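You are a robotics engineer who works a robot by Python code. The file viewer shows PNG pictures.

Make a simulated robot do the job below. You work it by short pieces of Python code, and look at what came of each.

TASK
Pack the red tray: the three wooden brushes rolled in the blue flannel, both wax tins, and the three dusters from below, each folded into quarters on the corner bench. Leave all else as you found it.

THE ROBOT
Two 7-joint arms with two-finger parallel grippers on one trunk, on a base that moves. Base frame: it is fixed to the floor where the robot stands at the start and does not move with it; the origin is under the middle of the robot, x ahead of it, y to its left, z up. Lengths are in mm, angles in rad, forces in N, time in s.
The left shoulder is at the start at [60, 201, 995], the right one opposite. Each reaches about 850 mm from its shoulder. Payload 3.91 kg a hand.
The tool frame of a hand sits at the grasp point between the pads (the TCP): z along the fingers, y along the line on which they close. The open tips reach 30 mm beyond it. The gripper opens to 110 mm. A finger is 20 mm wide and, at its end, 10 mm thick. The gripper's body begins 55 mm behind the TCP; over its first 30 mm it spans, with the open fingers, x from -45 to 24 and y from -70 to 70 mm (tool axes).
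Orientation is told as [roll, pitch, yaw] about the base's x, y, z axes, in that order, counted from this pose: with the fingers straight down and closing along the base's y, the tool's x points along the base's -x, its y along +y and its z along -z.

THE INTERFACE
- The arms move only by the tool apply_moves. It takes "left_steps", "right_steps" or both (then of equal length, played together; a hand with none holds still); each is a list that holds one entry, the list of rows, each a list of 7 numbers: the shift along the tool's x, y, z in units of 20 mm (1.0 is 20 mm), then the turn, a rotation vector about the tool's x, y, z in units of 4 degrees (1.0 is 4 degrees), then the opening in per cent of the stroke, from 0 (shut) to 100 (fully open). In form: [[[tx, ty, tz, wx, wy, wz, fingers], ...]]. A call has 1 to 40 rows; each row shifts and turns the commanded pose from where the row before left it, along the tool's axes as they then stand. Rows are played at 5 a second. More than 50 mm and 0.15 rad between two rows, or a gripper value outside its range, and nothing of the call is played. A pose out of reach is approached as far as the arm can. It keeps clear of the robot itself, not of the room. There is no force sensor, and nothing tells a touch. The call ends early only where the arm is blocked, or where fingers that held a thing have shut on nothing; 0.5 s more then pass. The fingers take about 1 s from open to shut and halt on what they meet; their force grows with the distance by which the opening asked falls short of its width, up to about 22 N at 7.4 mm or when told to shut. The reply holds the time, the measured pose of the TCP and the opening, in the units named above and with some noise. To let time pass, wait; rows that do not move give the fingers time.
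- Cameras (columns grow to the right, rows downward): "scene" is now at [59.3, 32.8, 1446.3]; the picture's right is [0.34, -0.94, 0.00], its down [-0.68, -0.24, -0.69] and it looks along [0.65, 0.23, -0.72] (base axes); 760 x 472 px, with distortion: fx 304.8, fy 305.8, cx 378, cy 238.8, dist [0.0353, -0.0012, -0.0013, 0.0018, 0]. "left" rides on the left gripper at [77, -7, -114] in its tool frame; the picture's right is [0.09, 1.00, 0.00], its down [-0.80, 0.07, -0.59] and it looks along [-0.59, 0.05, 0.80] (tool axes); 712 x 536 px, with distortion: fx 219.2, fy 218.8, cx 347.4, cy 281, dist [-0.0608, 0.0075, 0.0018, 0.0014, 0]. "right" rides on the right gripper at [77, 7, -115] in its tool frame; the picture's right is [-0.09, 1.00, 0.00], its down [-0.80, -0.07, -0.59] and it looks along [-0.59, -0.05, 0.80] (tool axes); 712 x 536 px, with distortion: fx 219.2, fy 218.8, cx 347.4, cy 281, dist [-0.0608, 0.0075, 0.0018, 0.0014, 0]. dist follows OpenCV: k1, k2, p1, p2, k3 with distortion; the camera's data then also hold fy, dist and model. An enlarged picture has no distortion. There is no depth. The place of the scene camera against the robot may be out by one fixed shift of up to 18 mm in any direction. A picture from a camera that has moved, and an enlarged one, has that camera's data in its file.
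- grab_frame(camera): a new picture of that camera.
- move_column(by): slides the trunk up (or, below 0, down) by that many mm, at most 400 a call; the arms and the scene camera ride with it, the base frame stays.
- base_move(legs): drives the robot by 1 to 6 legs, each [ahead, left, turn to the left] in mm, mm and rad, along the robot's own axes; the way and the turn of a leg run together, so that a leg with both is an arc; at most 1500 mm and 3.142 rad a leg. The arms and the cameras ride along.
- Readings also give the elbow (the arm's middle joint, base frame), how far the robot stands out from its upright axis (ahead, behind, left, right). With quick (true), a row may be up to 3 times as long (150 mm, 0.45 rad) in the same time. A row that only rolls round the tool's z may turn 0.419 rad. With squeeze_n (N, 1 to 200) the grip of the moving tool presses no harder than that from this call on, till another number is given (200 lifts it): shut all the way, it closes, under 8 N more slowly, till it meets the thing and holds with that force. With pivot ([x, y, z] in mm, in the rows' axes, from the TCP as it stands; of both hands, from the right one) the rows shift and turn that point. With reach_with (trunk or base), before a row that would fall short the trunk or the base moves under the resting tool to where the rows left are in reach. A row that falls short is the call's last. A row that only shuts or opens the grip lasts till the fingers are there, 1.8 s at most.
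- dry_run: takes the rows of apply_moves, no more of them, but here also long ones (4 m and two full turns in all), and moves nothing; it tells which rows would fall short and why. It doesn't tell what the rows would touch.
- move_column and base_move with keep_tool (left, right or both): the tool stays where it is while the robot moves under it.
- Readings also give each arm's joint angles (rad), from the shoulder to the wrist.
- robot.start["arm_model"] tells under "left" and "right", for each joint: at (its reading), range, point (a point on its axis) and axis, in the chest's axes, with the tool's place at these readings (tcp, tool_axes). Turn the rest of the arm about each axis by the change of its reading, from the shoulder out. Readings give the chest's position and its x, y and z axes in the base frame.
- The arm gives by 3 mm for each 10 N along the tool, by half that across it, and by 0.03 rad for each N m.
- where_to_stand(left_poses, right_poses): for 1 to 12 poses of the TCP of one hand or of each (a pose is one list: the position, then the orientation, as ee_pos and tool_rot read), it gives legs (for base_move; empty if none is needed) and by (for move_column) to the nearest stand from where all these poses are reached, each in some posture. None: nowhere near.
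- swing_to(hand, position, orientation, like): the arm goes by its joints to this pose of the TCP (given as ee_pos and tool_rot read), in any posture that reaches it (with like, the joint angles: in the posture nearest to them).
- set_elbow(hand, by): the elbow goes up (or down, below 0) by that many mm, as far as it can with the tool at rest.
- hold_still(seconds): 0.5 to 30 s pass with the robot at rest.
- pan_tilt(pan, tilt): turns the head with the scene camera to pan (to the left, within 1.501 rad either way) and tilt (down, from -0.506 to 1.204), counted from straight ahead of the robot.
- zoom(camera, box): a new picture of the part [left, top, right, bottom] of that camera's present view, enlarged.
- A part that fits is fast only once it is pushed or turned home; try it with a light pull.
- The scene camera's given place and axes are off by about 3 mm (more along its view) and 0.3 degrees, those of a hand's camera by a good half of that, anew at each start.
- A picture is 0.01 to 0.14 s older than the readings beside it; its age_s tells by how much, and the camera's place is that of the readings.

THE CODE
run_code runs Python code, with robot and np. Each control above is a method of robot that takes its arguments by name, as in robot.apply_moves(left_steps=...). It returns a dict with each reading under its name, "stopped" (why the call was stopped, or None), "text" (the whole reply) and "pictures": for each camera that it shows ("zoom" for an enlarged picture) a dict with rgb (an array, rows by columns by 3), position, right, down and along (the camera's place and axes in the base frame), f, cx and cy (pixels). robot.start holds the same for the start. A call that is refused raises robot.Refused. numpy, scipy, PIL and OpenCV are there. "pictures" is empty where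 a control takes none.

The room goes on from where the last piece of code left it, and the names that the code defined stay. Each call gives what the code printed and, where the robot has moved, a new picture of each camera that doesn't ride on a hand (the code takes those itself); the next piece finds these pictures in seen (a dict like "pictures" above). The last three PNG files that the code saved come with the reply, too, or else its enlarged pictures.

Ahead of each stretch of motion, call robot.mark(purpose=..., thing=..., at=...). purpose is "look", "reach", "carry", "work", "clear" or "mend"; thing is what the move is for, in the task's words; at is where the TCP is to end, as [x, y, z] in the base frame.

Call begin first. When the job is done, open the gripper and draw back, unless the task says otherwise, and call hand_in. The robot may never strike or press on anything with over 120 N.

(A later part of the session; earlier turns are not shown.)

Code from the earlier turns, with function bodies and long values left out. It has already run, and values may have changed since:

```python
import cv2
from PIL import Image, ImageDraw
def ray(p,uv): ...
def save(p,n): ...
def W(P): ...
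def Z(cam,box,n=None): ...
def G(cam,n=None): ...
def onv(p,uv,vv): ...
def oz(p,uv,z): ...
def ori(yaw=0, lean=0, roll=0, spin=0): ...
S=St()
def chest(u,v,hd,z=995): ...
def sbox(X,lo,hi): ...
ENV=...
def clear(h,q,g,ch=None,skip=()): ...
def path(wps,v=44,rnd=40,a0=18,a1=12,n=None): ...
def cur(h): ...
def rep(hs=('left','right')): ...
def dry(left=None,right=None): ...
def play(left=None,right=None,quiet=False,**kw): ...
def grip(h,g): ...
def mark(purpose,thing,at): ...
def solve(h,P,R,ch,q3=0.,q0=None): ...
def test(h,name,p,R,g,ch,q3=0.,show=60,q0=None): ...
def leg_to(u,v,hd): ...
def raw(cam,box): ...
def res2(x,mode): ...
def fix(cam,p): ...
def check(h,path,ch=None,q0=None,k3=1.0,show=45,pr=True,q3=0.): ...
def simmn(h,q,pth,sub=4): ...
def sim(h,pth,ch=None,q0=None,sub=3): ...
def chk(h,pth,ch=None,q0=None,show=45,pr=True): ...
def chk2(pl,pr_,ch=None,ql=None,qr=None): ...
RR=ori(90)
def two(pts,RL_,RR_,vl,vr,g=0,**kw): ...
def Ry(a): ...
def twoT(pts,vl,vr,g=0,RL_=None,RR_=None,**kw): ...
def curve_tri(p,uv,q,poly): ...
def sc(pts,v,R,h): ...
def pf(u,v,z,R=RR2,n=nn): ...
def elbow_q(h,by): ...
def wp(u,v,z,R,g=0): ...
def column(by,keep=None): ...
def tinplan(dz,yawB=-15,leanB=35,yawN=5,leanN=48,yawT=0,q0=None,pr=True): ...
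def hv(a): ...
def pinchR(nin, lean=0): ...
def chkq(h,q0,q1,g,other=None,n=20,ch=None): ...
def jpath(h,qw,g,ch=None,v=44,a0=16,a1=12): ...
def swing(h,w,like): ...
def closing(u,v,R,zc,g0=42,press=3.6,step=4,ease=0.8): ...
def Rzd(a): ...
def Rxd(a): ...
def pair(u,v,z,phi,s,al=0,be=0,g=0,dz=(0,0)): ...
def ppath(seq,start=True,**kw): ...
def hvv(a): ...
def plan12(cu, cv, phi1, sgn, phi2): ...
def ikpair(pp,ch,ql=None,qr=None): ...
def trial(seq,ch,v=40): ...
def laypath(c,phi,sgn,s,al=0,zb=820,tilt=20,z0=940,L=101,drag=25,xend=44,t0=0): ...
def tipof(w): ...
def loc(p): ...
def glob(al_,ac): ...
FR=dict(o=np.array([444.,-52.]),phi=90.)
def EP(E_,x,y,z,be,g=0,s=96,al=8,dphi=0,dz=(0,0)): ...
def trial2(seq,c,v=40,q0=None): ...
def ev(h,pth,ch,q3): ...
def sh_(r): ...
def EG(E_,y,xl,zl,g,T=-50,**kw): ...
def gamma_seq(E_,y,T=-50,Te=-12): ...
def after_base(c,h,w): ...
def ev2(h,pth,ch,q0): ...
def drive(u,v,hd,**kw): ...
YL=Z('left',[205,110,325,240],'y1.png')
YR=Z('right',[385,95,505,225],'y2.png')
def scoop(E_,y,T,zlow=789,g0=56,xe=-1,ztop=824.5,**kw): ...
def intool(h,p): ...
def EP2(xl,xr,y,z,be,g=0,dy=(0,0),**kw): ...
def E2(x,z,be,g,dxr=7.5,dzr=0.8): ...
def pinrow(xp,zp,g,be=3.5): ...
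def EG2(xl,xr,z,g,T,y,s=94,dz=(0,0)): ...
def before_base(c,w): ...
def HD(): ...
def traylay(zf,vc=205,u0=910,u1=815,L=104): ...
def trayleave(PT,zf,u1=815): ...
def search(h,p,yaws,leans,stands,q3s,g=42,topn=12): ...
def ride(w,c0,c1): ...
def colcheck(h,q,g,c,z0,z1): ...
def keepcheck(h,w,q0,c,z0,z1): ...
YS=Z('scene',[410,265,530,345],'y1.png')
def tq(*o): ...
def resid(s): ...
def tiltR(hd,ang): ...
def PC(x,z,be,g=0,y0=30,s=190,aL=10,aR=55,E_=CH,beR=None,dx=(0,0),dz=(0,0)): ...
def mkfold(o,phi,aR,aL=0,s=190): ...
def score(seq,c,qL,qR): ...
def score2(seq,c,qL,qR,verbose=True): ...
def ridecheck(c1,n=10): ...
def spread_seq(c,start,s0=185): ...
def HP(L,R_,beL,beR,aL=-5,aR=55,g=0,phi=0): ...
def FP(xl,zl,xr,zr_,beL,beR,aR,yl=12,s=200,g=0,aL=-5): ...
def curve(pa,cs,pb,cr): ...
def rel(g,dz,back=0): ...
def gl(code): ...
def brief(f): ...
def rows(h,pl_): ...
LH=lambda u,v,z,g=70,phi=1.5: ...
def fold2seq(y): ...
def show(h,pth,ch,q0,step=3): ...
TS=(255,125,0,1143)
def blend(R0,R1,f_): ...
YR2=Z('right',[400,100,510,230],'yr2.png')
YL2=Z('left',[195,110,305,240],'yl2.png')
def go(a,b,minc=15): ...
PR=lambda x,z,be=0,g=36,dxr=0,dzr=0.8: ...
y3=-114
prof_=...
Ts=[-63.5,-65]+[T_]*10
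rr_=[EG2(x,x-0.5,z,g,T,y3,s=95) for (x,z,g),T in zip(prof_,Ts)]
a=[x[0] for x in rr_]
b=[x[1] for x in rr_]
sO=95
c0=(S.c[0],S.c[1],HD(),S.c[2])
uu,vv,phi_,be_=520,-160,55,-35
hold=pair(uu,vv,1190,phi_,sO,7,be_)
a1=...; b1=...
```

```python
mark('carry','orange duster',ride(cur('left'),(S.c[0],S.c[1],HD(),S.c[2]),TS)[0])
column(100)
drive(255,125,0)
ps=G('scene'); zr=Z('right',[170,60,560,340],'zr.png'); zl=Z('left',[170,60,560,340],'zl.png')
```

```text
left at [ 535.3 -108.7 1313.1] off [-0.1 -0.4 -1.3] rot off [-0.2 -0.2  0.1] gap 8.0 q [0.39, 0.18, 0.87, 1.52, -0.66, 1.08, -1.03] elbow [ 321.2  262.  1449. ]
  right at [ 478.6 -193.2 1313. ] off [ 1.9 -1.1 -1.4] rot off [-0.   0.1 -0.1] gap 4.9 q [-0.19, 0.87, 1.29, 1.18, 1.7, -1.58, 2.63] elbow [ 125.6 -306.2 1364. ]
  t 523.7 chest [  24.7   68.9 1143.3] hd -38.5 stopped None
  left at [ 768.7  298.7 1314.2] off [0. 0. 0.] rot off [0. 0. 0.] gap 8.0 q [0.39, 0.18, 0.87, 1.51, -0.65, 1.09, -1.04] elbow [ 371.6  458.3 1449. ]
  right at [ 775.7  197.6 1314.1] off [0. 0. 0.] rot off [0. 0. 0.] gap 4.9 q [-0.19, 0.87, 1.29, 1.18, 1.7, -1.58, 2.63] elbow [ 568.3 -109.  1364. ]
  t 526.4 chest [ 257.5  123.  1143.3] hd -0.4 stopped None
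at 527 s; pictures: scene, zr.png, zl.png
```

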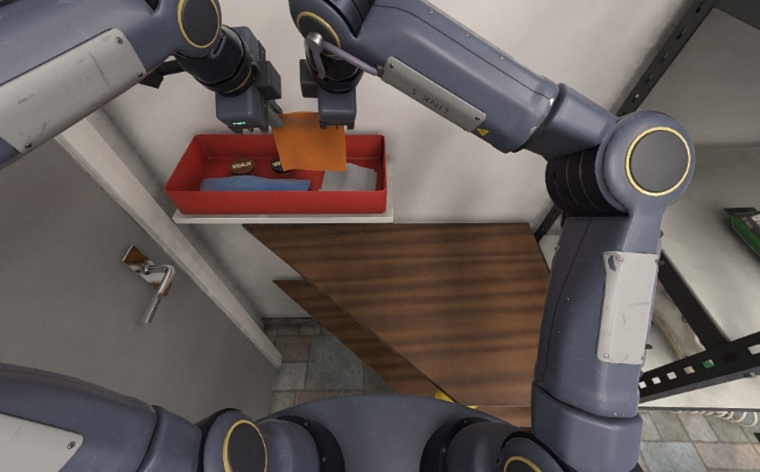

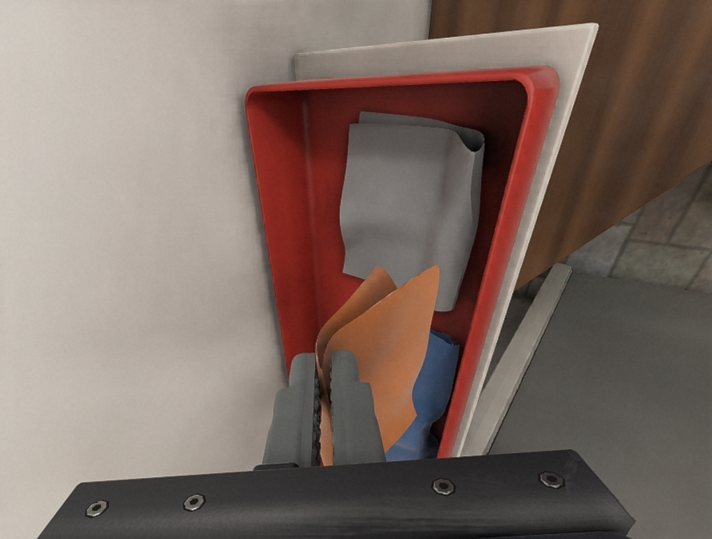

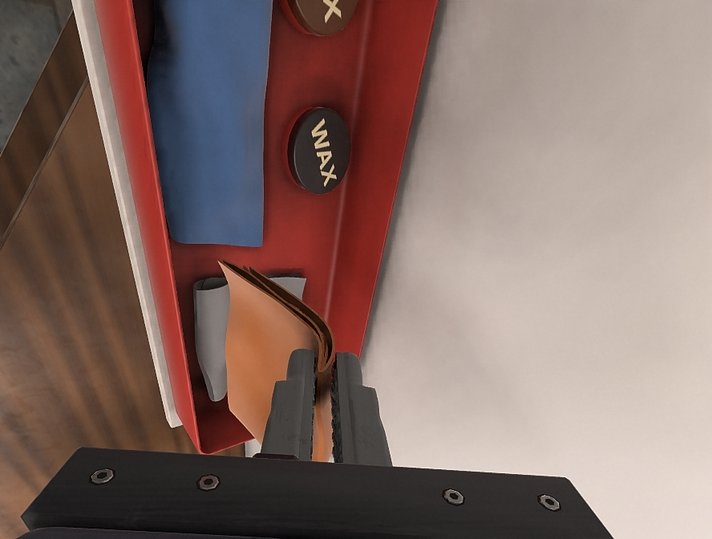

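```python
zs=Z('scene',[260,100,400,220],'zs.png')
print('grey',[oz(zr,p,1088) for p in [(360,112),(349,125),(343,272),(436,310)]],oz(zr,(484,140),1098),oz(zl,(306,278),1088),oz(zl,(195,282),1098))
print('rim',[oz(zr,p,1150) for p in [(248,90),(527,75)]],'floor',oz(zr,(307,95),1083),oz(zr,(318,320),1083))
print('roll',oz(zl,(262,245),1095),oz(zl,(172,243),1095))
print([np.round(tipof(cur(h)),1) for h in ('left','right')])
```

```text
grey [array([ 892.6,  131.8, 1088. ]), array([ 902.2,  139.5, 1088. ]), array([ 909.4,  254.9, 1088. ]), array([ 808.4,  270.5, 1088. ])] [ 794.7  144.3 1098. ] [ 909.   249.9 1088. ] [ 792.1  262.  1098. ]
rim [array([ 944.6,  114.9, 1150. ]), array([ 767.3,  112.8, 1150. ])] floor [ 944.5  122.  1083. ] [ 948.9  321.9 1083. ]
roll [ 854.7  286.6 1095. ] [ 778.9  291.9 1095. ]
[array([ 786. ,  296. , 1289.8]), array([ 792.6,  202.1, 1289.7])]
at 527 s; pictures: zs.png
```

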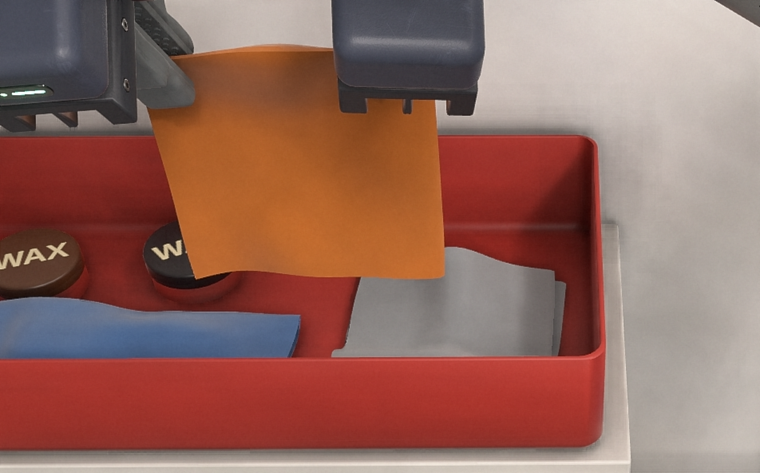

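```python
print('orange low R',tq((zs,(443,276)),(zr,(438,265))))
print('orange low L',tq((zs,(195,279)),(zl,(219,262))))
print('orange low R back',onv(zr,(379,265),190),onv(zr,(379,265),186))
print('grey',tq((zs,(566,283)),(zr,(360,112))),tq((zs,(555,270)),(zr,(349,125))))
zg=Z('right',[340,100,470,250],'zg.png')
```

```text
orange low R [ 782.7  191.  1184.1] [0.2 0.2]
orange low L [ 778.5  309.5 1186.4] [0.8 0.8]
orange low R back [ 812.2  190.  1201.4] [ 807.6  186.  1210.3]
grey [ 894.3  131.9 1085. ] [0.2 0.2] [ 901.4  138.9 1089.2] [0.5 0.5]
at 527 s; pictures: zg.png
```

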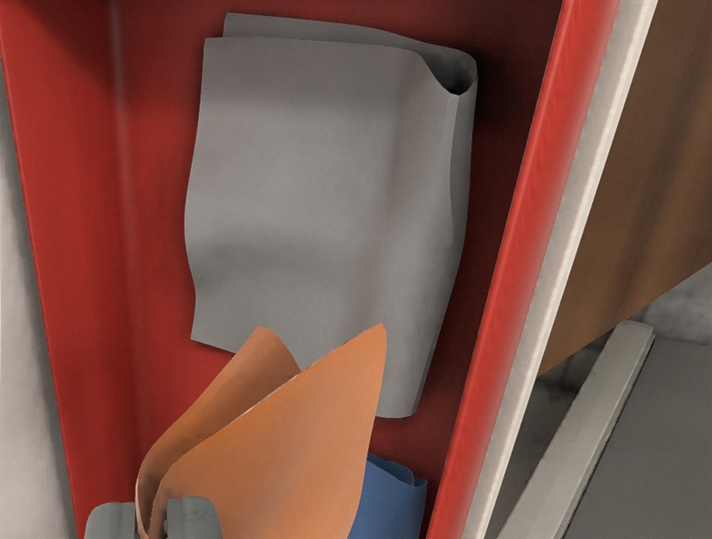

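```python
PT=lambda u,z,be,g=0,vc=201: pair(u,vc,z,90,sO-1,7,be,g)
seq=[PT(868,1290,-35,vc=207),PT(906,1268,-36),PT(916,1215,-37),PT(918,1191,-37),PT(893,1179,-34),PT(862,1155,-28),PT(832,1131,-20),PT(818,1120,-16)]
a,b=ppath(seq,v=26,rnd=14,a1=7)
for x in a: print(np.round(tipof(x)))
mark('carry','orange duster',a[-1][0])
go(a,b,12)
zs=Z('scene',[280,110,400,220],'zs.png'); zr=Z('right',[200,120,520,340],'zr.png'); zl=Z('left',[190,120,510,340],'zl.png')
```

```text
[ 802.  288. 1290.]
[ 825.  276. 1290.]
[ 848.  264. 1290.]
[ 871.  254. 1287.]
[ 893.  250. 1275.]
[ 908.  248. 1257.]
[ 913.  248. 1232.]
[ 917.  248. 1207.]
[ 908.  248. 1186.]
[ 885.  248. 1172.]
[ 863.  248. 1156.]
[ 845.  248. 1141.]
[ 831.  248. 1130.]
[ 822.  248. 1123.]
[ 818.  248. 1120.]
left n 15 err 0 q [0.25, 0.61, 0.77, 1.47, -0.81, 1.14, -0.92] margin 0.81(j6) minq6 0.95 dq 0.09 elbow [ 506.5  462.1 1386.7] 
    [('fing/trayF', 24, 14), ('fing/wall', 30, 7), ('fing/shelf', 33, 14), ('body/wall', 33, 7), ('body/trayF', 36, 14)]
right n 15 err 0 q [0.04, 1.08, 1.24, 1.27, 1.79, -1.51, 2.64] margin 0.37(j7) minq6 1.35 dq 0.07 elbow [ 613.1 -147.4 1287.5] 
    [('fing/trayR', 23, 14), ('fing/trayF', 24, 14), ('fing/wall', 29, 7), ('body/wall', 33, 7), ('fing/shelf', 33, 14), ('body/trayF', 36, 14), ('body/trayR', 37, 14)]
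   pair (26, 'body', 'body', 0)
15 every row is in reach
  left at [ 809.6  251.4 1149.1] off [-0.2 -0.2  0.5] rot off [ 0.3  0.1 -0.1] gap 7.6 q [0.24, 0.6, 0.75, 1.48, -0.8, 1.14, -0.93] elbow [ 503.5  460.7 1390. ]
  right at [ 809.6  150.  1148.3] off [-0.2 -0.4 -0.3] rot off [-0.   0.1 -0.1] gap 4.9 q [0.04, 1.07, 1.23, 1.28, 1.81, -1.5, 2.64] elbow [ 609.7 -148.6 1292. ]
  t 530.0 chest [ 258.   122.7 1143.4] hd -0.4 stopped None
at 530 s; pictures: scene, zs.png, zr.png, zl.png
```

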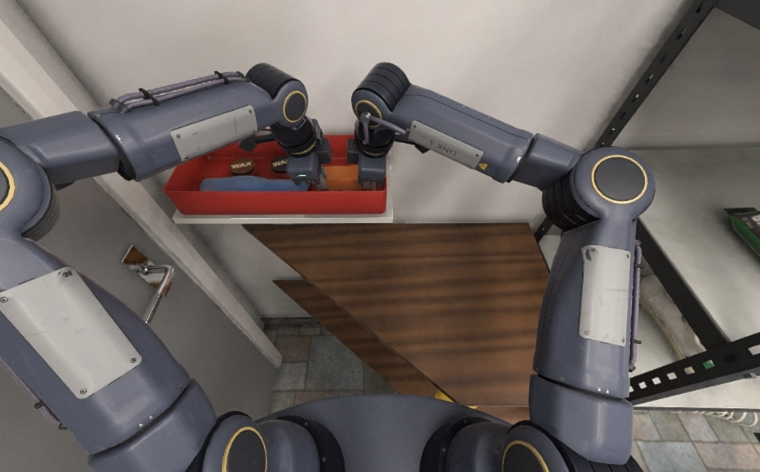

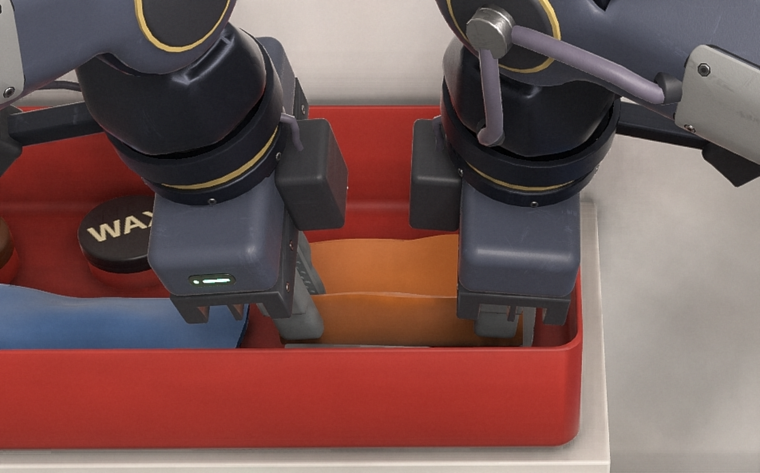

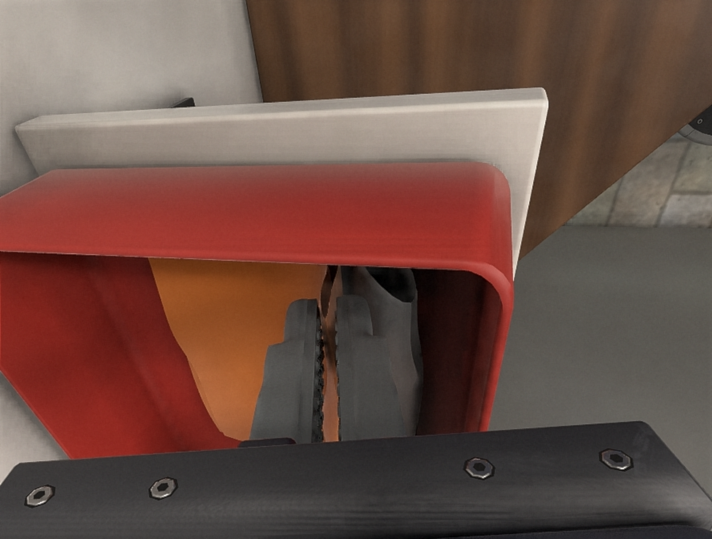

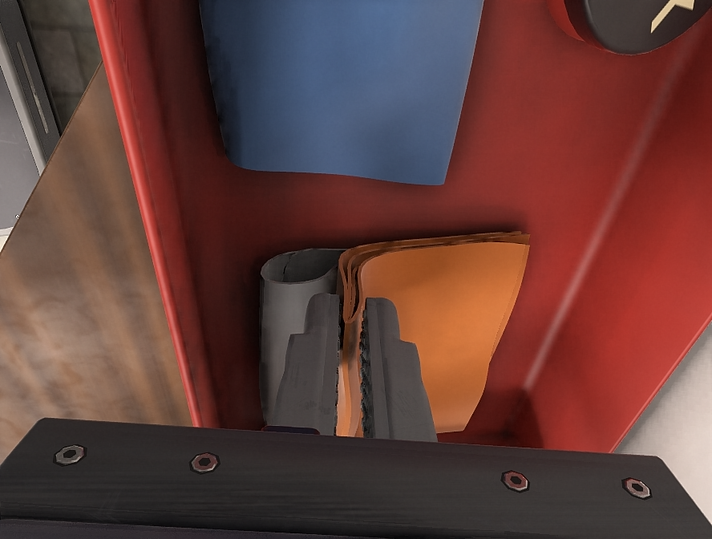

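```python
print(oz(zl,(529,236),1090),oz(zl,(463,430),1090))
rr_=[PT(817,1120,-15,16),PT(816,1121,-14,24),PT(816,1126,-14,27),PT(814,1138,-14,28)]
a,b=ppath([rr_[-1],PT(809,1178,-16,30),PT(785,1222,-22,30)],start=False,v=26,rnd=20,a0=14)
a=[x[0] for x in rr_]+a; b=[x[1] for x in rr_]+b
mark('clear','orange duster',a[-1][0])
go(a,b,12)
zs=Z('scene',[280,110,400,220],'zs.png'); zr=Z('right',[200,120,480,330],'zr.png'); zl=Z('left',[220,120,500,330],'zl.png')
```

```text
[ 903.2  261.8 1090. ] [ 907.2  135.  1090. ]
left n 9 err 0 q [0.25, 0.39, 0.84, 1.47, -0.71, 1.23, -0.95] margin 0.75(j6) minq6 1.15 dq 0.06 elbow [ 444.7  458.8 1425.9] 
    [('fing/trayF', 13, 3), ('fing/shelf', 31, 0), ('body/trayF', 37, 0)]
right n 9 err 0 q [-0.02, 0.9, 1.3, 1.27, 1.85, -1.61, 2.66] margin 0.34(j7) minq6 1.52 dq 0.04 elbow [ 580.5 -147.4 1342.1] 
    [('fing/trayF', 13, 3), ('fing/trayR', 22, 0), ('fing/shelf', 31, 0), ('body/trayF', 37, 0), ('body/trayR', 38, 0)]
   pair (26, 'body', 'body', 0)
9 every row is in reach
  left at [ 773.8  250.9 1249.8] off [-0.1 -0.7  0.2] rot off [ 0.1  0.4 -0.1] gap 30.0 q [0.24, 0.4, 0.84, 1.47, -0.71, 1.24, -0.95] elbow [ 443.7  459.  1426. ]
  right at [ 774.   150.  1249.6] off [ 0.1 -0.3 -0. ] rot off [-0.2  0.3 -0.1] gap 30.4 q [-0.02, 0.9, 1.31, 1.26, 1.85, -1.62, 2.66] elbow [ 578.4 -147.4 1343. ]
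  t 532.4 chest [ 257.7  122.7 1143.6] hd -0.4 stopped None
at 532 s; pictures: scene, zs.png, zr.png, zl.png
```

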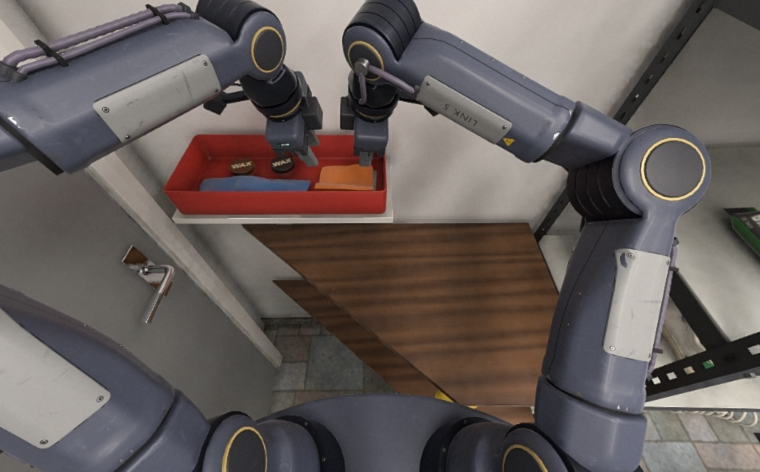

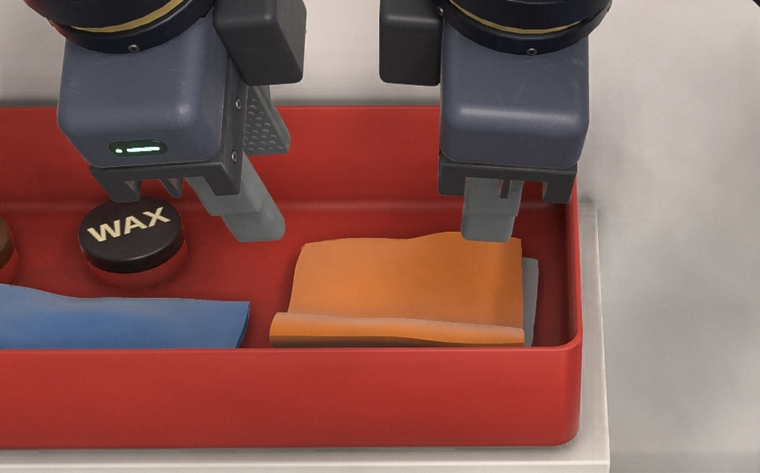

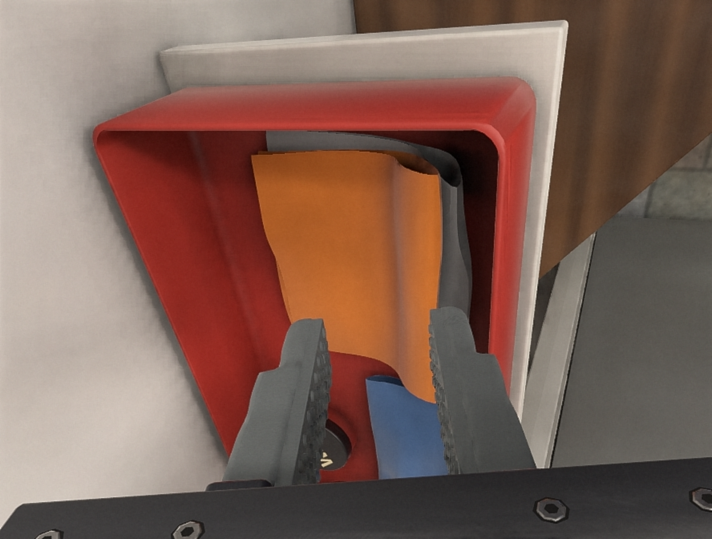

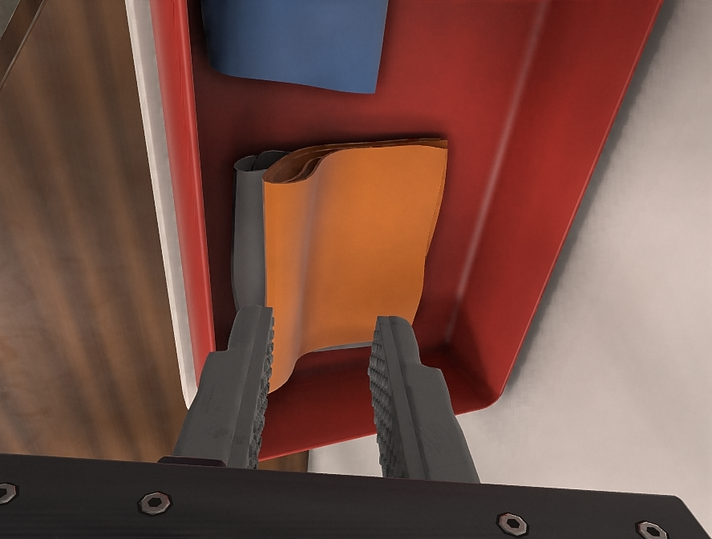

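```python
print('crease L',tq((zs,(271,334)),(zl,(263,179)),(zr,(437,404))))
print('crease R',tq((zs,(524,341)),(zr,(440,176)),(zl,(270,392))))
print('loop L top',tq((zs,(277,314)),(zl,(297,182))))
print('far R',tq((zs,(522,238)),(zr,(251,155))),'far L',tq((zs,(302,245)),(zl,(447,146))))
YS2=Z('scene',[400,370,500,430])
```

```text
crease L [ 792.8  261.8 1129.8] [1.1 1.4 1.4]
crease R [ 795.7  139.5 1122.5] [0.5 2.5 2.4]
loop L top [ 806.9  260.  1129. ] [0.5 0.5]
far R [ 901.1  141.2 1099.4] [0. 0.] far L [ 899.7  262.2 1095.8] [0.4 0.4]
at 532 s; pictures: 805_zoom.png
```

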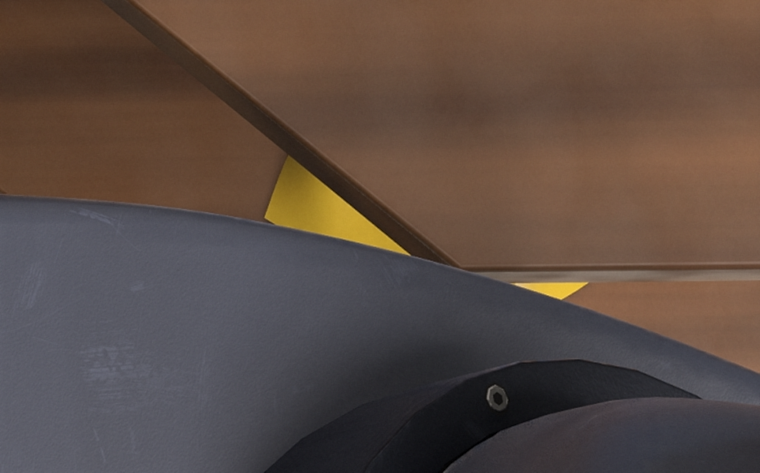

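```python
for n_,p in (('YL',YL),('YR',YR),('YS',YS),('YL2',YL2),('YR2',YR2)): print(n_,W(p['position']),p['rgb'].shape,p['f'])
save(YL,'a.png'); save(YR,'b.png'); save(YS,'c.png')
```

```text
YL [310.6   1.4 895.8] (539, 712, 3) 827.1
YR [ 310.5 -287.8  894.6] (539, 712, 3) 813.2
YS [ 260.6   26.6 1073.7] (473, 760, 3) 1812.1
YL2 [298.8 -10.8 884.2] (539, 712, 3) 823.1
YR2 [ 300.9 -299.8  884.7] (539, 712, 3) 816.5
at 532 s; pictures: a.png, b.png, c.png
```

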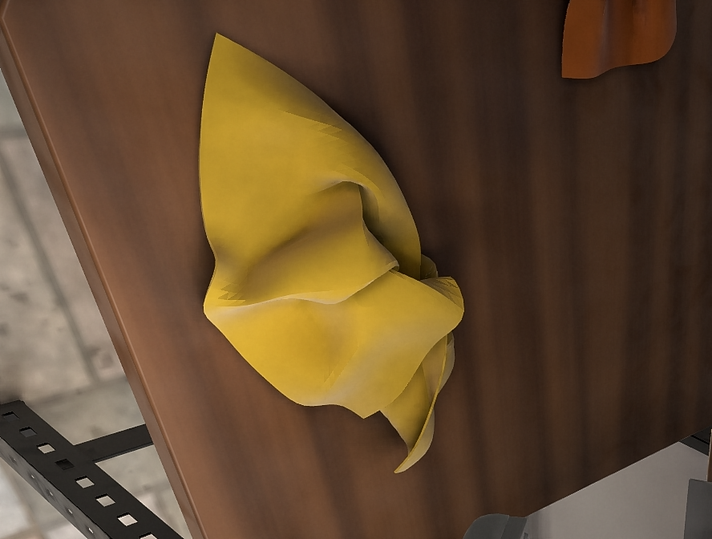

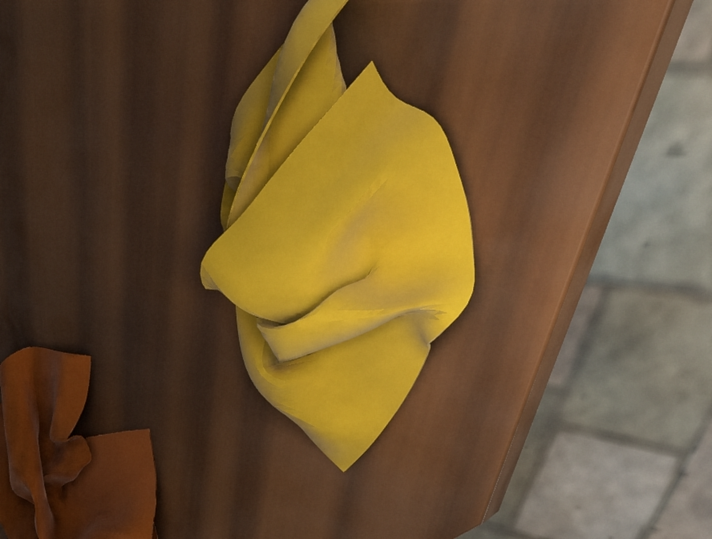

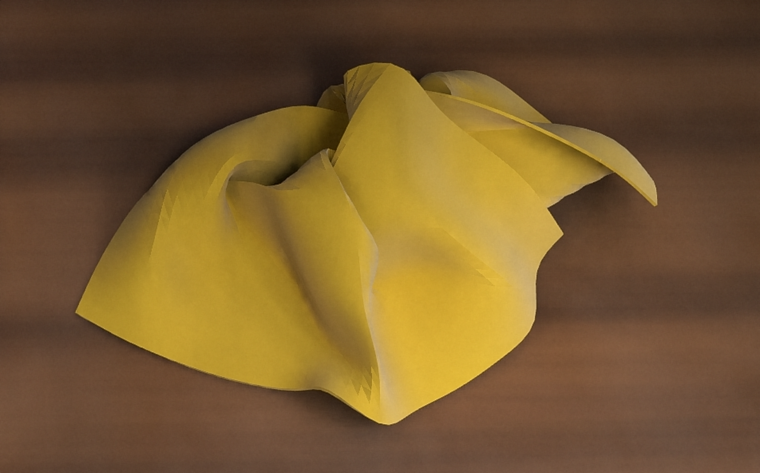

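```python
def crop(p,box,s=4):
    im=p['rgb'][max(0,box[1]):box[3],box[0]:box[2]]
    im=cv2.resize(im,None,fx=s,fy=s,interpolation=cv2.INTER_CUBIC); im=np.clip(im.astype(float)*1.3,0,255).astype('u1')
    for x in range((box[0]//20+1)*20,box[2],20): cv2.line(im,((x-box[0])*s,0),((x-box[0])*s,8),(0,255,0),1); cv2.putText(im,str(x),((x-box[0])*s-10,20),0,.35,(0,255,0),1)
    for y in range((box[1]//20+1)*20,box[3],20): cv2.line(im,(0,(y-box[1])*s),(8,(y-box[1])*s),(0,255,0),1); cv2.putText(im,str(y),(10,(y-box[1])*s+4),0,.35,(0,255,0),1)
    return im
Image.fromarray(crop(YL2,(340,290,480,470),4)).save('a.png')
Image.fromarray(crop(YR2,(220,0,420,240),3)).save('b.png')
Image.fromarray(crop(YS,(400,50,670,250),3)).save('c.png')
```

```text
at 532 s; pictures: a.png, b.png, c.png
```

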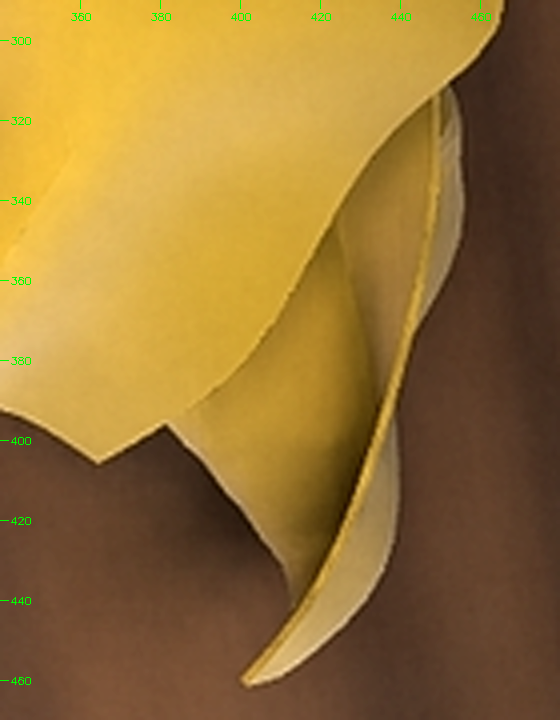

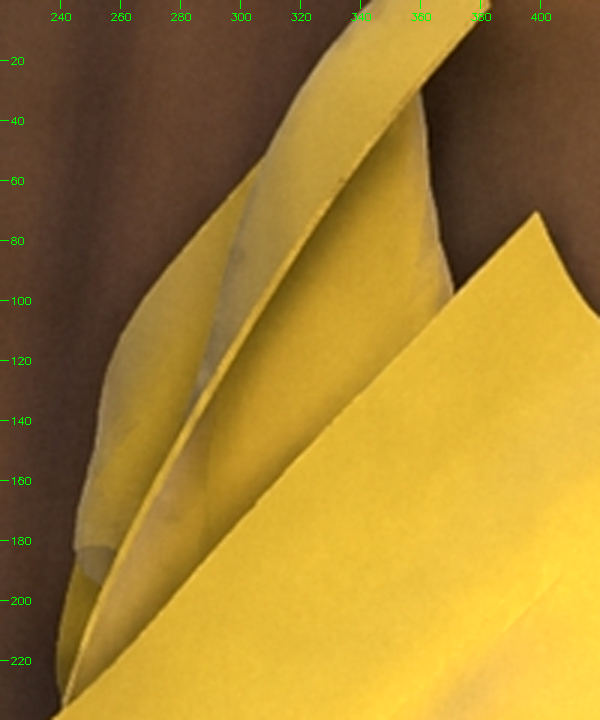

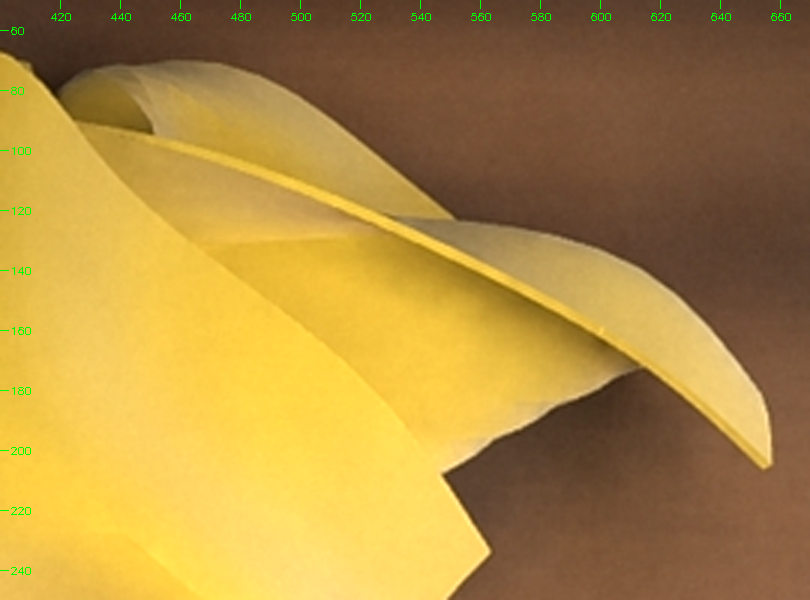

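```python
def curve2(pa,cs,pb,cr):
    cr=np.array(cr,float); crd=np.concatenate([np.linspace(cr[i],cr[i+1],30) for i in range(len(cr)-1)]); pts=[]
    for c_ in cs:
        o,v=ray(pa,c_); best=None
        for q_ in crd:
            o2,v2=ray(pb,q_); n=np.cross(v,v2); dd=abs((o2-o)@n)/np.linalg.norm(n)
            if best is None or dd<best[0]:
                tt=np.linalg.lstsq(np.c_[v,-v2],o2-o,rcond=None)[0]; best=(dd,W(o+v*tt[0]),q_)
        print(c_,round(best[0],1),best[1],np.round(best[2])); pts.append(best[1])
    return np.array(pts)
print('C',tq((YL2,(401,460)),(YR2,(383,1)),(YS,(656,205))))
print('B',tq((YL2,(364.5,405.5)),(YR2,(398.5,70.5)),(YS,(563,234))))
cS=[(640,191),(615,172),(580,150),(530,124),(480,103),(430,91)]
print('top edge vs YR2'); e1=curve2(YS,cS,YR2,[(383,1),(360,29),(335,60),(310,95),(285,135),(263,180),(242,233)])
print('top edge vs YL2'); e2=curve2(YS,cS,YL2,[(401,460),(415,442),(428,416),(438,388),(445,360),(449,330),(449,314)])
print('other edge'); curve2(YS,[(655,185),(645,168),(625,147)],YL2,[(402,461),(415,455),(428,443),(437,430),(440,412)])
print('lower fold'); curve2(YS,[(610,173),(580,188),(550,206)],YR2,[(359,31),(362,50),(365,75),(370,97)])
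print('bump',tq((YL2,(466,290)),(YR2,(214,275)),(YS,(392,65))))
print('ridge',tq((YL2,(396,240)),(YR2,(267,331)),(YS,(329,150))))
```

```text
C [ 548.4 -263.   488.2] [1.3 0.2 1.1]
B [ 548.8 -238.2  464.1] [1.5 0.4 1.2]
top edge vs YR2
(640, 191) 0.1 [ 552.2 -255.7  493.5] [362.  27.]
(615, 172) 0.1 [ 557.4 -246.8  497.6] [338.  57.]
(580, 150) 0.0 [ 564.4 -235.2  500.6] [312.  93.]
(530, 124) 0.0 [ 571.  -217.   507.2] [280. 146.]
(480, 103) 0.6 [ 563.7 -190.   535. ] [242. 233.]
(430, 91) 0.9 [ 581.5 -182.7  511.7] [242. 233.]
top edge vs YL2
(640, 191) 0.2 [ 553.4 -256.8  491.1] [411. 447.]
(615, 172) 0.1 [ 559.3 -248.5  494. ] [420. 432.]
(580, 150) 0.1 [ 566.  -236.5  497.7] [430. 410.]
(530, 124) 0.0 [ 575.4 -220.5  499.2] [440. 378.]
(480, 103) 0.2 [ 585.2 -205.3  496.9] [447. 344.]
(430, 91) 1.8 [ 588.7 -187.3  499.1] [449. 314.]
other edge
(655, 185) 0.1 [ 557.8 -264.8  487.1] [415. 455.]
(645, 168) 0.1 [ 566.6 -265.   483.1] [423. 448.]
(625, 147) 0.1 [ 574.1 -259.   484.9] [434. 435.]
lower fold
(610, 173) 3.8 [ 566.2 -253.4  479.8] [359.  31.]
(580, 188) 0.0 [ 565.6 -245.8  469.1] [362.  49.]
(550, 206) 0.0 [ 557.7 -232.6  470.3] [368.  89.]
bump [ 582.8 -167.3  525. ] [1.8 0.2 1.6]
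ridge [ 556.9 -143.5  511.7] [1.2 0.2 1.1]
at 532 s; pictures: none, as the robot has not moved
```

```python
print({k:(v if not callable(v) else 'fn') for k,v in ENV.items()} if isinstance(ENV,dict) else ENV)
print(np.round(ori(-88,77,0,12),2)); print(np.round(ori(84,73,0,18),2)); print(np.round(ori(0,0),2)); print(np.round(ori(0,40),2))
```

```text
{'wall': 'fn', 'bench': 'fn', 'low': 'fn', 'shelf': 'fn', 'trayF': 'fn', 'trayB': 'fn', 'trayR': 'fn', 'trayL': 'fn', 'door': 'fn', 'handle': 'fn', 'rack': 'fn'}
[[-0.2  1.   0. ]
 [ 0.2  0.1 -1. ]
 [-0.9 -0.2 -0.2]]
[[ 0.3 -1.   0.1]
 [-0.3  0.   0.9]
 [-0.9 -0.3 -0.3]]
[[-1.  0.  0.]
 [ 0.  1.  0.]
 [ 0.  0. -1.]]
[[-0.8  0.   0.6]
 [ 0.   1.   0. ]
 [-0.6  0.  -0.8]]
at 532 s; pictures: none, as the robot has not moved
```

```python
def RRh(hd,lean): return Rzd(hd)@Ry(-lean)@RR
Rg=RRh(-30,45); print(np.round(Rg,2))
Eg=np.array([556,-252.5,493.5]); av=Rg[:,2]; nv=-Rg[:,1]; print(nv)
tg=Eg+18*av+4*nv; print(tg)
cT=(S.c[0],S.c[1],HD(),S.c[2])
for st in [(24,68,-38.5),(50,40,-35)]:
  for zc in (743,793,843):
    c1=(*st,1143); c2=(*st,zc); print('=====',st,zc)
    r0=ride(cur('right'),cT,c1)
    rideR=wp(*(tg-av*265+[0,0,1143-zc]),Rg,26)
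    pr1=path([r0,rideR])
    chk('right',pr1,chest(*c1),S.q['right']); q1=S.qs[-1].copy()
    print(colcheck('right',q1,26,st,1143,zc))
    pr2=path([ride(rideR,c1,c2),wp(*tg,Rg,26)])
    chk('right',pr2,chest(*c2),q1,show=70)
```

```text
[[-0.5 -0.6  0.6]
 [-0.9  0.3 -0.3]
 [-0.  -0.7 -0.7]]
[ 0.6 -0.4  0.7]
[ 569.5 -260.3  483.6]
===== (24, 68, -38.5) 743
right n 7 err 35 q [0.12, 1.61, 1.63, 2.06, 0.83, -1.99, 2.98] margin 0.02(j6) minq6 1.38 dq 0.62 elbow [ 186.6 -360.7 1116.2] 
    []
[(('fing', 'bench'), (13, 863)), (('body', 'bench'), (24, 783))]
right n 9 err 3 q [0.23, 1.85, 1.33, 1.42, 0.49, -1.31, 2.77] margin 0.02(j6) minq6 1.31 dq 0.11 elbow [ 168.4 -352.8  629.5] 
    [('fing/low', 9, 8), ('body/bench', 29, 0), ('body/low', 38, 8), ('fore/bench', 55, 4), ('wrist/bench', 59, 2)]
===== (24, 68, -38.5) 793
right n 8 err 25 q [0.18, 1.75, 1.55, 2.1, 0.66, -1.99, 2.98] margin 0.02(j6) minq6 1.35 dq 0.62 elbow [ 178.2 -357.7 1065. ] 
    []
[(('fing', 'bench'), (15, 916)), (('body', 'bench'), (25, 828))]
right n 9 err 0 q [0.26, 1.94, 1.29, 1.36, 0.4, -1.23, 2.79] margin 0.02(j7) minq6 1.23 dq 0.12 elbow [ 161.3 -343.2  650.9] 
    [('fing/low', 9, 8), ('body/bench', 29, 0), ('body/low', 38, 8), ('fore/bench', 55, 4), ('wrist/bench', 59, 2)]
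===== (24, 68, -38.5) 843
right n 9 err 18 q [0.26, 1.86, 1.44, 2.11, 0.51, -1.95, 2.98] margin 0.02(j7) minq6 1.34 dq 0.58 elbow [ 162.  -355.8 1023.4] 
    []
[(('fing', 'bench'), (18, 948)), (('body', 'bench'), (26, 873))]
right n 9 err 0 q [0.28, 2.02, 1.24, 1.28, 0.32, -1.14, 2.81] margin 0.03(j7) minq6 1.14 dq 0.13 elbow [ 155.6 -331.4  676.9] 
    [('fing/low', 9, 8), ('body/bench', 29, 0), ('body/low', 38, 8), ('fore/bench', 55, 4), ('wrist/bench', 59, 2)]
===== (50, 40, -35) 743
right n 7 err 32 q [-1.7, 0.8, -0.98, 2.16, 2.46, -0.19, 2.98] margin 0.02(j7) minq6 0.19 dq 1.13 elbow [  40.4  -23.1 1446.9] 
    []
[(('fing', 'bench'), (18, 863)), (('body', 'bench'), (26, 783))]
right n 9 err 0 q [-1.08, 1.48, -0.88, 1.6, 2.59, 0.16, 2.98] margin 0.02(j7) minq6 0.03 dq 0.11 elbow [265.7 -29.3 873.1] 
    [('fing/low', 9, 8), ('body/bench', 29, 0), ('body/low', 38, 8), ('fore/bench', 46, 7), ('wrist/bench', 59, 2)]
===== (50, 40, -35) 793
right n 8 err 33 q [-1.68, 1.02, -1.0, 2.2, 2.6, 0.01, 2.98] margin 0.02(j7) minq6 0.01 dq 1.34 elbow [  74.1   29.3 1408.1] 
    []
[(('fing', 'bench'), (18, 898)), (('body', 'bench'), (26, 828))]
right n 9 err 0 q [-1.07, 1.64, -0.9, 1.54, 2.71, 0.21, 2.98] margin 0.02(j7) minq6 0.05 dq 0.11 elbow [277.9 -16.6 872.8] 
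    [('fing/low', 9, 8), ('body/bench', 29, 0), ('body/low', 38, 8), ('fore/bench', 42, 8), ('wrist/bench', 59, 2)]
===== (50, 40, -35) 843
right n 9 err 31 q [-1.66, 1.22, -0.96, 2.22, 2.74, 0.17, 2.98] margin 0.02(j7) minq6 0.04 dq 1.37 elbow [ 106.4   67.6 1360.5] 
    []
[(('fing', 'bench'), (18, 948)), (('body', 'bench'), (26, 873))]
right n 9 err 0 q [-1.06, 1.79, -0.92, 1.46, 2.82, 0.24, 2.98] margin 0.02(j7) minq6 0.20 dq 0.12 elbow [284.1 -10.5 872.3] 
    [('fing/low', 9, 8), ('body/bench', 29, 0), ('body/low', 38, 8), ('fore/bench', 40, 8), ('wrist/bench', 59, 2)]
at 532 s; pictures: none, as the robot has not moved
```

```python
res_=[]
for st in [(24,68,-38.5),(0,60,-35),(-20,60,-32),(0,90,-38)]:
  for zc in (693,743,793):
    c2=(*st,zc); ch=chest(*c2)
    rideR=wp(*(tg-av*275),Rg,26); pr2=path([rideR,wp(*tg,Rg,26)])
    for q3 in (-0.4,0,0.4,0.8):
        q0=np.array([-0.3,1.2,q3,2.0,1.0,-1.3,2.3])
        q,e1=solve('right',rideR[0],rideR[1],ch,q3,q0)
        if e1>1: continue
        r_=ev2('right',pr2,ch,q); cc2=colcheck('right',q,26,st,1143,zc)
        res_.append((round(r_['mg'],2),st,zc,q3,r_['cl'],r_['err'],round(r_['q6'],2),np.round(q,2).tolist(),np.round(r_['qs'][-1],2).tolist(),cc2[:2]))
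for r_ in sorted(res_,key=lambda x:-x[0])[:25]: print(r_)
```

```text
(np.float64(0.04), (0, 90, -38), 743, 0.8, 29, 0, np.float64(1.22), [0.16, 1.54, 1.61, 2.0, 0.87, -1.93, 2.98], [0.2, 1.81, 1.31, 1.3, 0.55, -1.22, 2.73], [(('fing', 'bench'), (24, 843)), (('body', 'bench'), (32, 763))])
(np.float64(0.04), (0, 90, -38), 793, -0.4, 29, 0, np.float64(1.14), [0.21, 1.67, 1.53, 2.04, 0.72, -1.91, 2.98], [0.23, 1.9, 1.28, 1.24, 0.46, -1.14, 2.75], [(('fing', 'bench'), (24, 898)), (('body', 'bench'), (33, 810))])
(np.float64(0.04), (0, 90, -38), 793, 0, 29, 0, np.float64(1.14), [0.21, 1.67, 1.53, 2.04, 0.72, -1.91, 2.98], [0.23, 1.9, 1.28, 1.24, 0.46, -1.14, 2.75], [(('fing', 'bench'), (24, 898)), (('body', 'bench'), (33, 810))])
(np.float64(0.04), (0, 90, -38), 793, 0.4, 29, 0, np.float64(1.14), [0.21, 1.67, 1.53, 2.04, 0.72, -1.91, 2.98], [0.23, 1.9, 1.28, 1.24, 0.46, -1.14, 2.75], [(('fing', 'bench'), (24, 898)), (('body', 'bench'), (33, 810))])
(np.float64(0.04), (0, 90, -38), 793, 0.8, 29, 0, np.float64(1.14), [0.21, 1.67, 1.53, 2.04, 0.72, -1.91, 2.98], [0.23, 1.9, 1.28, 1.24, 0.46, -1.14, 2.75], [(('fing', 'bench'), (24, 898)), (('body', 'bench'), (33, 810))])
(np.float64(0.02), (24, 68, -38.5), 693, -0.4, 29, 0, np.float64(0.03), [-1.41, 0.54, -0.65, 2.0, 2.21, -0.47, 2.98], [-0.95, 1.3, -0.69, 1.45, 2.32, -0.03, 2.98], [(('fing', 'bench'), (24, 806)), (('body', 'bench'), (33, 716))])
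(np.float64(0.02), (24, 68, -38.5), 743, -0.4, 29, 0, np.float64(0.0), [-1.55, 0.76, -0.88, 2.07, 2.34, -0.21, 2.98], [-0.97, 1.47, -0.78, 1.42, 2.46, 0.07, 2.98], [(('fing', 'bench'), (24, 843)), (('body', 'bench'), (33, 763))])
(np.float64(0.02), (24, 68, -38.5), 743, 0, 29, 0, np.float64(0.0), [-1.55, 0.76, -0.88, 2.07, 2.34, -0.21, 2.98], [-0.97, 1.47, -0.78, 1.42, 2.46, 0.07, 2.98], [(('fing', 'bench'), (24, 843)), (('body', 'bench'), (33, 763))])
(np.float64(0.02), (0, 60, -35), 693, -0.4, 29, 0, np.float64(0.08), [-1.38, 0.57, -0.65, 1.96, 2.23, -0.49, 2.98], [-0.88, 1.3, -0.66, 1.4, 2.32, -0.09, 2.97], [(('fing', 'bench'), (24, 806)), (('body', 'bench'), (33, 716))])
(np.float64(0.02), (0, 60, -35), 743, -0.4, 29, 0, np.float64(0.0), [-1.5, 0.78, -0.86, 2.02, 2.37, -0.24, 2.98], [-0.91, 1.46, -0.76, 1.37, 2.45, 0.01, 2.98], [(('fing', 'bench'), (24, 843)), (('body', 'bench'), (33, 763))])
(np.float64(0.02), (0, 60, -35), 743, 0, 29, 0, np.float64(0.0), [-1.5, 0.78, -0.86, 2.02, 2.37, -0.24, 2.98], [-0.91, 1.46, -0.76, 1.37, 2.45, 0.01, 2.98], [(('fing', 'bench'), (24, 843)), (('body', 'bench'), (33, 763))])
(np.float64(0.02), (-20, 60, -32), 693, -0.4, 29, 0, np.float64(0.12), [-1.32, 0.59, -0.65, 1.92, 2.23, -0.51, 2.98], [-0.82, 1.29, -0.64, 1.36, 2.31, -0.13, 2.96], [(('fing', 'bench'), (24, 806)), (('body', 'bench'), (33, 716))])
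(np.float64(0.02), (-20, 60, -32), 743, -0.4, 29, 0, np.float64(0.0), [-1.44, 0.79, -0.86, 1.99, 2.37, -0.26, 2.98], [-0.84, 1.45, -0.74, 1.33, 2.44, -0.03, 2.97], [(('fing', 'bench'), (24, 843)), (('body', 'bench'), (33, 763))])
(np.float64(0.02), (-20, 60, -32), 743, 0, 29, 0, np.float64(0.0), [-1.44, 0.79, -0.86, 1.99, 2.37, -0.26, 2.98], [-0.84, 1.45, -0.74, 1.33, 2.44, -0.03, 2.97], [(('fing', 'bench'), (24, 843)), (('body', 'bench'), (33, 763))])
(np.float64(0.02), (0, 90, -38), 693, -0.4, 29, 0, np.float64(0.1), [-1.21, 0.54, -0.5, 1.94, 2.12, -0.5, 2.98], [-0.81, 1.28, -0.57, 1.34, 2.22, -0.12, 2.95], [(('fing', 'bench'), (24, 806)), (('body', 'bench'), (33, 716))])
(np.float64(0.02), (0, 90, -38), 743, -0.4, 29, 0, np.float64(0.0), [-1.41, 0.76, -0.81, 2.0, 2.27, -0.21, 2.98], [-0.84, 1.44, -0.7, 1.3, 2.36, -0.01, 2.97], [(('fing', 'bench'), (24, 843)), (('body', 'bench'), (33, 763))])
(np.float64(0.02), (0, 90, -38), 743, 0, 29, 0, np.float64(0.0), [-1.41, 0.76, -0.81, 2.0, 2.27, -0.21, 2.98], [-0.84, 1.44, -0.7, 1.3, 2.36, -0.01, 2.97], [(('fing', 'bench'), (24, 843)), (('body', 'bench'), (33, 763))])
at 532 s; pictures: none, as the robot has not moved
```

```python
RgL=Rg@Rzd(180)
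def rollpath(w0,w1,sign):
    # interpolate with an explicit roll direction about the tool's z
    Rm=blend(w0[1],w1[1]@Rzd(180),0.5)
    return [w0,((w0[0]+w1[0])/2,Rm@Rzd(90*sign),(w0[2]+w1[2])/2),w1]
for st in [(24,68,-38.5)]:
  for zc in (743,793,843):
    c1=(*st,1143); c2=(*st,zc); print('=====',st,zc)
    r0=ride(cur('right'),cT,c1)
    rideR=wp(*(tg-av*275+[0,0,1143-zc]),RgL,26)
    for sg in (-1,):
        pr1=path(rollpath(r0,rideR,sg))
        show('right',pr1,chest(*c1),S.q['right'],4); q1=S.qs[-1].copy()
        print(colcheck('right',q1,26,st,1143,zc))
        pr2=path([ride(rideR,c1,c2),wp(*tg,RgL,26)])
        chk('right',pr2,chest(*c2),q1,show=70)
```

```text
===== (24, 68, -38.5) 743
right n 27 err 0 q [-0.03, 0.94, 1.12, 2.07, 1.3, -1.4, 0.24] margin 0.38(j7) minq6 1.40 dq 0.10 elbow [ 118.7 -344.9 1333.4] 
    []
    0 [457.0, -232.0, 1219.0] [-0.02, 0.91, 1.31, 1.28, 1.84, -1.61, 2.62]
    4 [448.0, -222.0, 1197.0] [0.0, 0.92, 1.32, 1.42, 1.76, -1.58, 2.23]
    8 [439.0, -211.0, 1173.0] [0.04, 0.92, 1.33, 1.58, 1.68, -1.54, 1.84]
    12 [430.0, -199.0, 1150.0] [0.07, 0.93, 1.33, 1.73, 1.6, -1.47, 1.43]
    16 [420.0, -188.0, 1127.0] [0.05, 0.94, 1.28, 1.83, 1.52, -1.47, 1.04]
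    20 [411.0, -177.0, 1104.0] [0.01, 0.94, 1.21, 1.94, 1.42, -1.45, 0.67]
    24 [403.0, -166.0, 1083.0] [-0.02, 0.94, 1.14, 2.05, 1.32, -1.41, 0.31]
[(('fing', 'bench'), (24, 843)), (('body', 'bench'), (43, 763))]
right n 9 err 0 q [0.0, 1.45, 0.76, 1.42, 0.87, -0.99, 0.05] margin 0.60(j4) minq6 0.99 dq 0.11 elbow [ 198.3 -346.5  780.2] 
    [('fing/low', 9, 8), ('body/bench', 36, 1), ('body/low', 38, 8), ('cam/bench', 52, 1), ('fore/bench', 55, 4), ('wrist/bench', 59, 4)]
===== (24, 68, -38.5) 793
right n 27 err 0 q [-0.06, 1.01, 0.98, 2.11, 1.18, -1.35, 0.36] margin 0.38(j7) minq6 1.35 dq 0.10 elbow [ 138.6 -340.2 1319. ] 
    []
    0 [457.0, -232.0, 1218.0] [-0.02, 0.91, 1.31, 1.28, 1.84, -1.61, 2.62]
    4 [448.0, -222.0, 1188.0] [0.01, 0.92, 1.31, 1.44, 1.76, -1.57, 2.25]
    8 [439.0, -211.0, 1157.0] [0.05, 0.94, 1.31, 1.61, 1.66, -1.51, 1.86]
    12 [430.0, -199.0, 1126.0] [0.09, 0.96, 1.29, 1.77, 1.56, -1.44, 1.48]
    16 [420.0, -188.0, 1095.0] [0.05, 0.97, 1.22, 1.88, 1.46, -1.42, 1.11]
    20 [411.0, -177.0, 1064.0] [0.0, 0.99, 1.12, 1.99, 1.34, -1.4, 0.76]
    24 [403.0, -166.0, 1034.0] [-0.05, 1.0, 1.0, 2.09, 1.21, -1.36, 0.43]
[(('fing', 'bench'), (24, 898)), (('body', 'bench'), (43, 828))]
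right n 9 err 0 q [-0.02, 1.53, 0.65, 1.36, 0.8, -0.92, 0.15] margin 0.53(j2) minq6 0.92 dq 0.13 elbow [ 209.6 -335.3  810. ] 
    [('fing/low', 9, 8), ('body/bench', 36, 1), ('body/low', 38, 8), ('cam/bench', 52, 1), ('fore/bench', 55, 4), ('wrist/bench', 59, 4)]
===== (24, 68, -38.5) 843
right n 27 err 0 q [-0.1, 1.09, 0.83, 2.13, 1.04, -1.31, 0.49] margin 0.38(j7) minq6 1.31 dq 0.09 elbow [ 161.4 -332.4 1300.5] 
    []
    0 [457.0, -232.0, 1217.0] [-0.02, 0.91, 1.31, 1.28, 1.84, -1.61, 2.62]
    4 [448.0, -222.0, 1180.0] [0.02, 0.93, 1.31, 1.46, 1.75, -1.55, 2.26]
    8 [439.0, -211.0, 1140.0] [0.06, 0.96, 1.29, 1.65, 1.64, -1.48, 1.89]
    12 [430.0, -199.0, 1101.0] [0.09, 0.98, 1.25, 1.81, 1.52, -1.4, 1.52]
    16 [420.0, -188.0, 1062.0] [0.05, 1.01, 1.15, 1.92, 1.39, -1.38, 1.17]
    20 [411.0, -177.0, 1023.0] [-0.01, 1.04, 1.01, 2.03, 1.24, -1.35, 0.84]
    24 [403.0, -166.0, 986.0] [-0.08, 1.08, 0.86, 2.11, 1.08, -1.32, 0.55]
[(('fing', 'bench'), (24, 948)), (('body', 'bench'), (43, 873))]
right n 9 err 0 q [-0.05, 1.61, 0.55, 1.28, 0.74, -0.84, 0.25] margin 0.45(j2) minq6 0.84 dq 0.14 elbow [ 221.3 -320.1  837.4] 
    [('fing/low', 9, 8), ('body/bench', 36, 1), ('body/low', 38, 8), ('cam/bench', 52, 1), ('fore/bench', 55, 4), ('wrist/bench', 59, 4)]
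at 532 s; pictures: none, as the robot has not moved
```

```python
FS=(24,68,-38.5)
print(ridecheck((*FS,1143)))
mark('reach','yellow duster',tg)
drive(*FS)
c1=(S.c[0],S.c[1],HD(),S.c[2])
zc=843
rideR=wp(*(tg-av*280+[0,0,1143-zc]),RgL,26)
pr1=path(rollpath(cur('right'),rideR,-1))
Lw=wp(520,10,1205,ori(-118,45),40)
pl1=path([cur('left'),Lw],n=10)
print(chk2(pl1,pr1)); print(colcheck('left',S.ql,40,FS,1143,zc),colcheck('right',S.qr,26,FS,1143,zc))
```

```text
[(('left', 'fing', 'trayF'), 65), (('right', 'fing', 'trayF'), 65), (('right', 'fing', 'trayR'), 69)]
  left at [ 505.9 -159.3 1249.8] off [0. 0. 0.] rot off [0. 0. 0.] gap 30.0 q [0.25, 0.39, 0.84, 1.47, -0.71, 1.23, -0.95] elbow [ 382.2  211.6 1426. ]
  right at [ 441.3 -237.5 1249.7] off [0. 0. 0.] rot off [0. 0. 0.] gap 30.4 q [-0.02, 0.9, 1.31, 1.28, 1.85, -1.61, 2.67] elbow [ 100.9 -344.3 1343. ]
  t 535.0 chest [  25.4   69.  1143.6] hd -39.8 stopped None
left n 27 err 0 q [1.17, 0.2, 0.9, 1.57, 0.29, 1.43, -1.71] margin 0.58(j6) minq6 1.16 dq 0.16 elbow [ 328.4  300.6 1434.1] 
    []
right n 27 err 0 q [-0.12, 1.09, 0.84, 2.13, 1.05, -1.31, 0.48] margin 0.38(j7) minq6 1.31 dq 0.09 elbow [ 156.4 -330.7 1302.6] 
    []
   pair (34, 'body', 'body', 0)
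(34, np.float64(0.029859036000839768))
[] [(('fing', 'bench'), (23, 963)), (('body', 'bench'), (43, 873))]
at 535 s; pictures: scene
```

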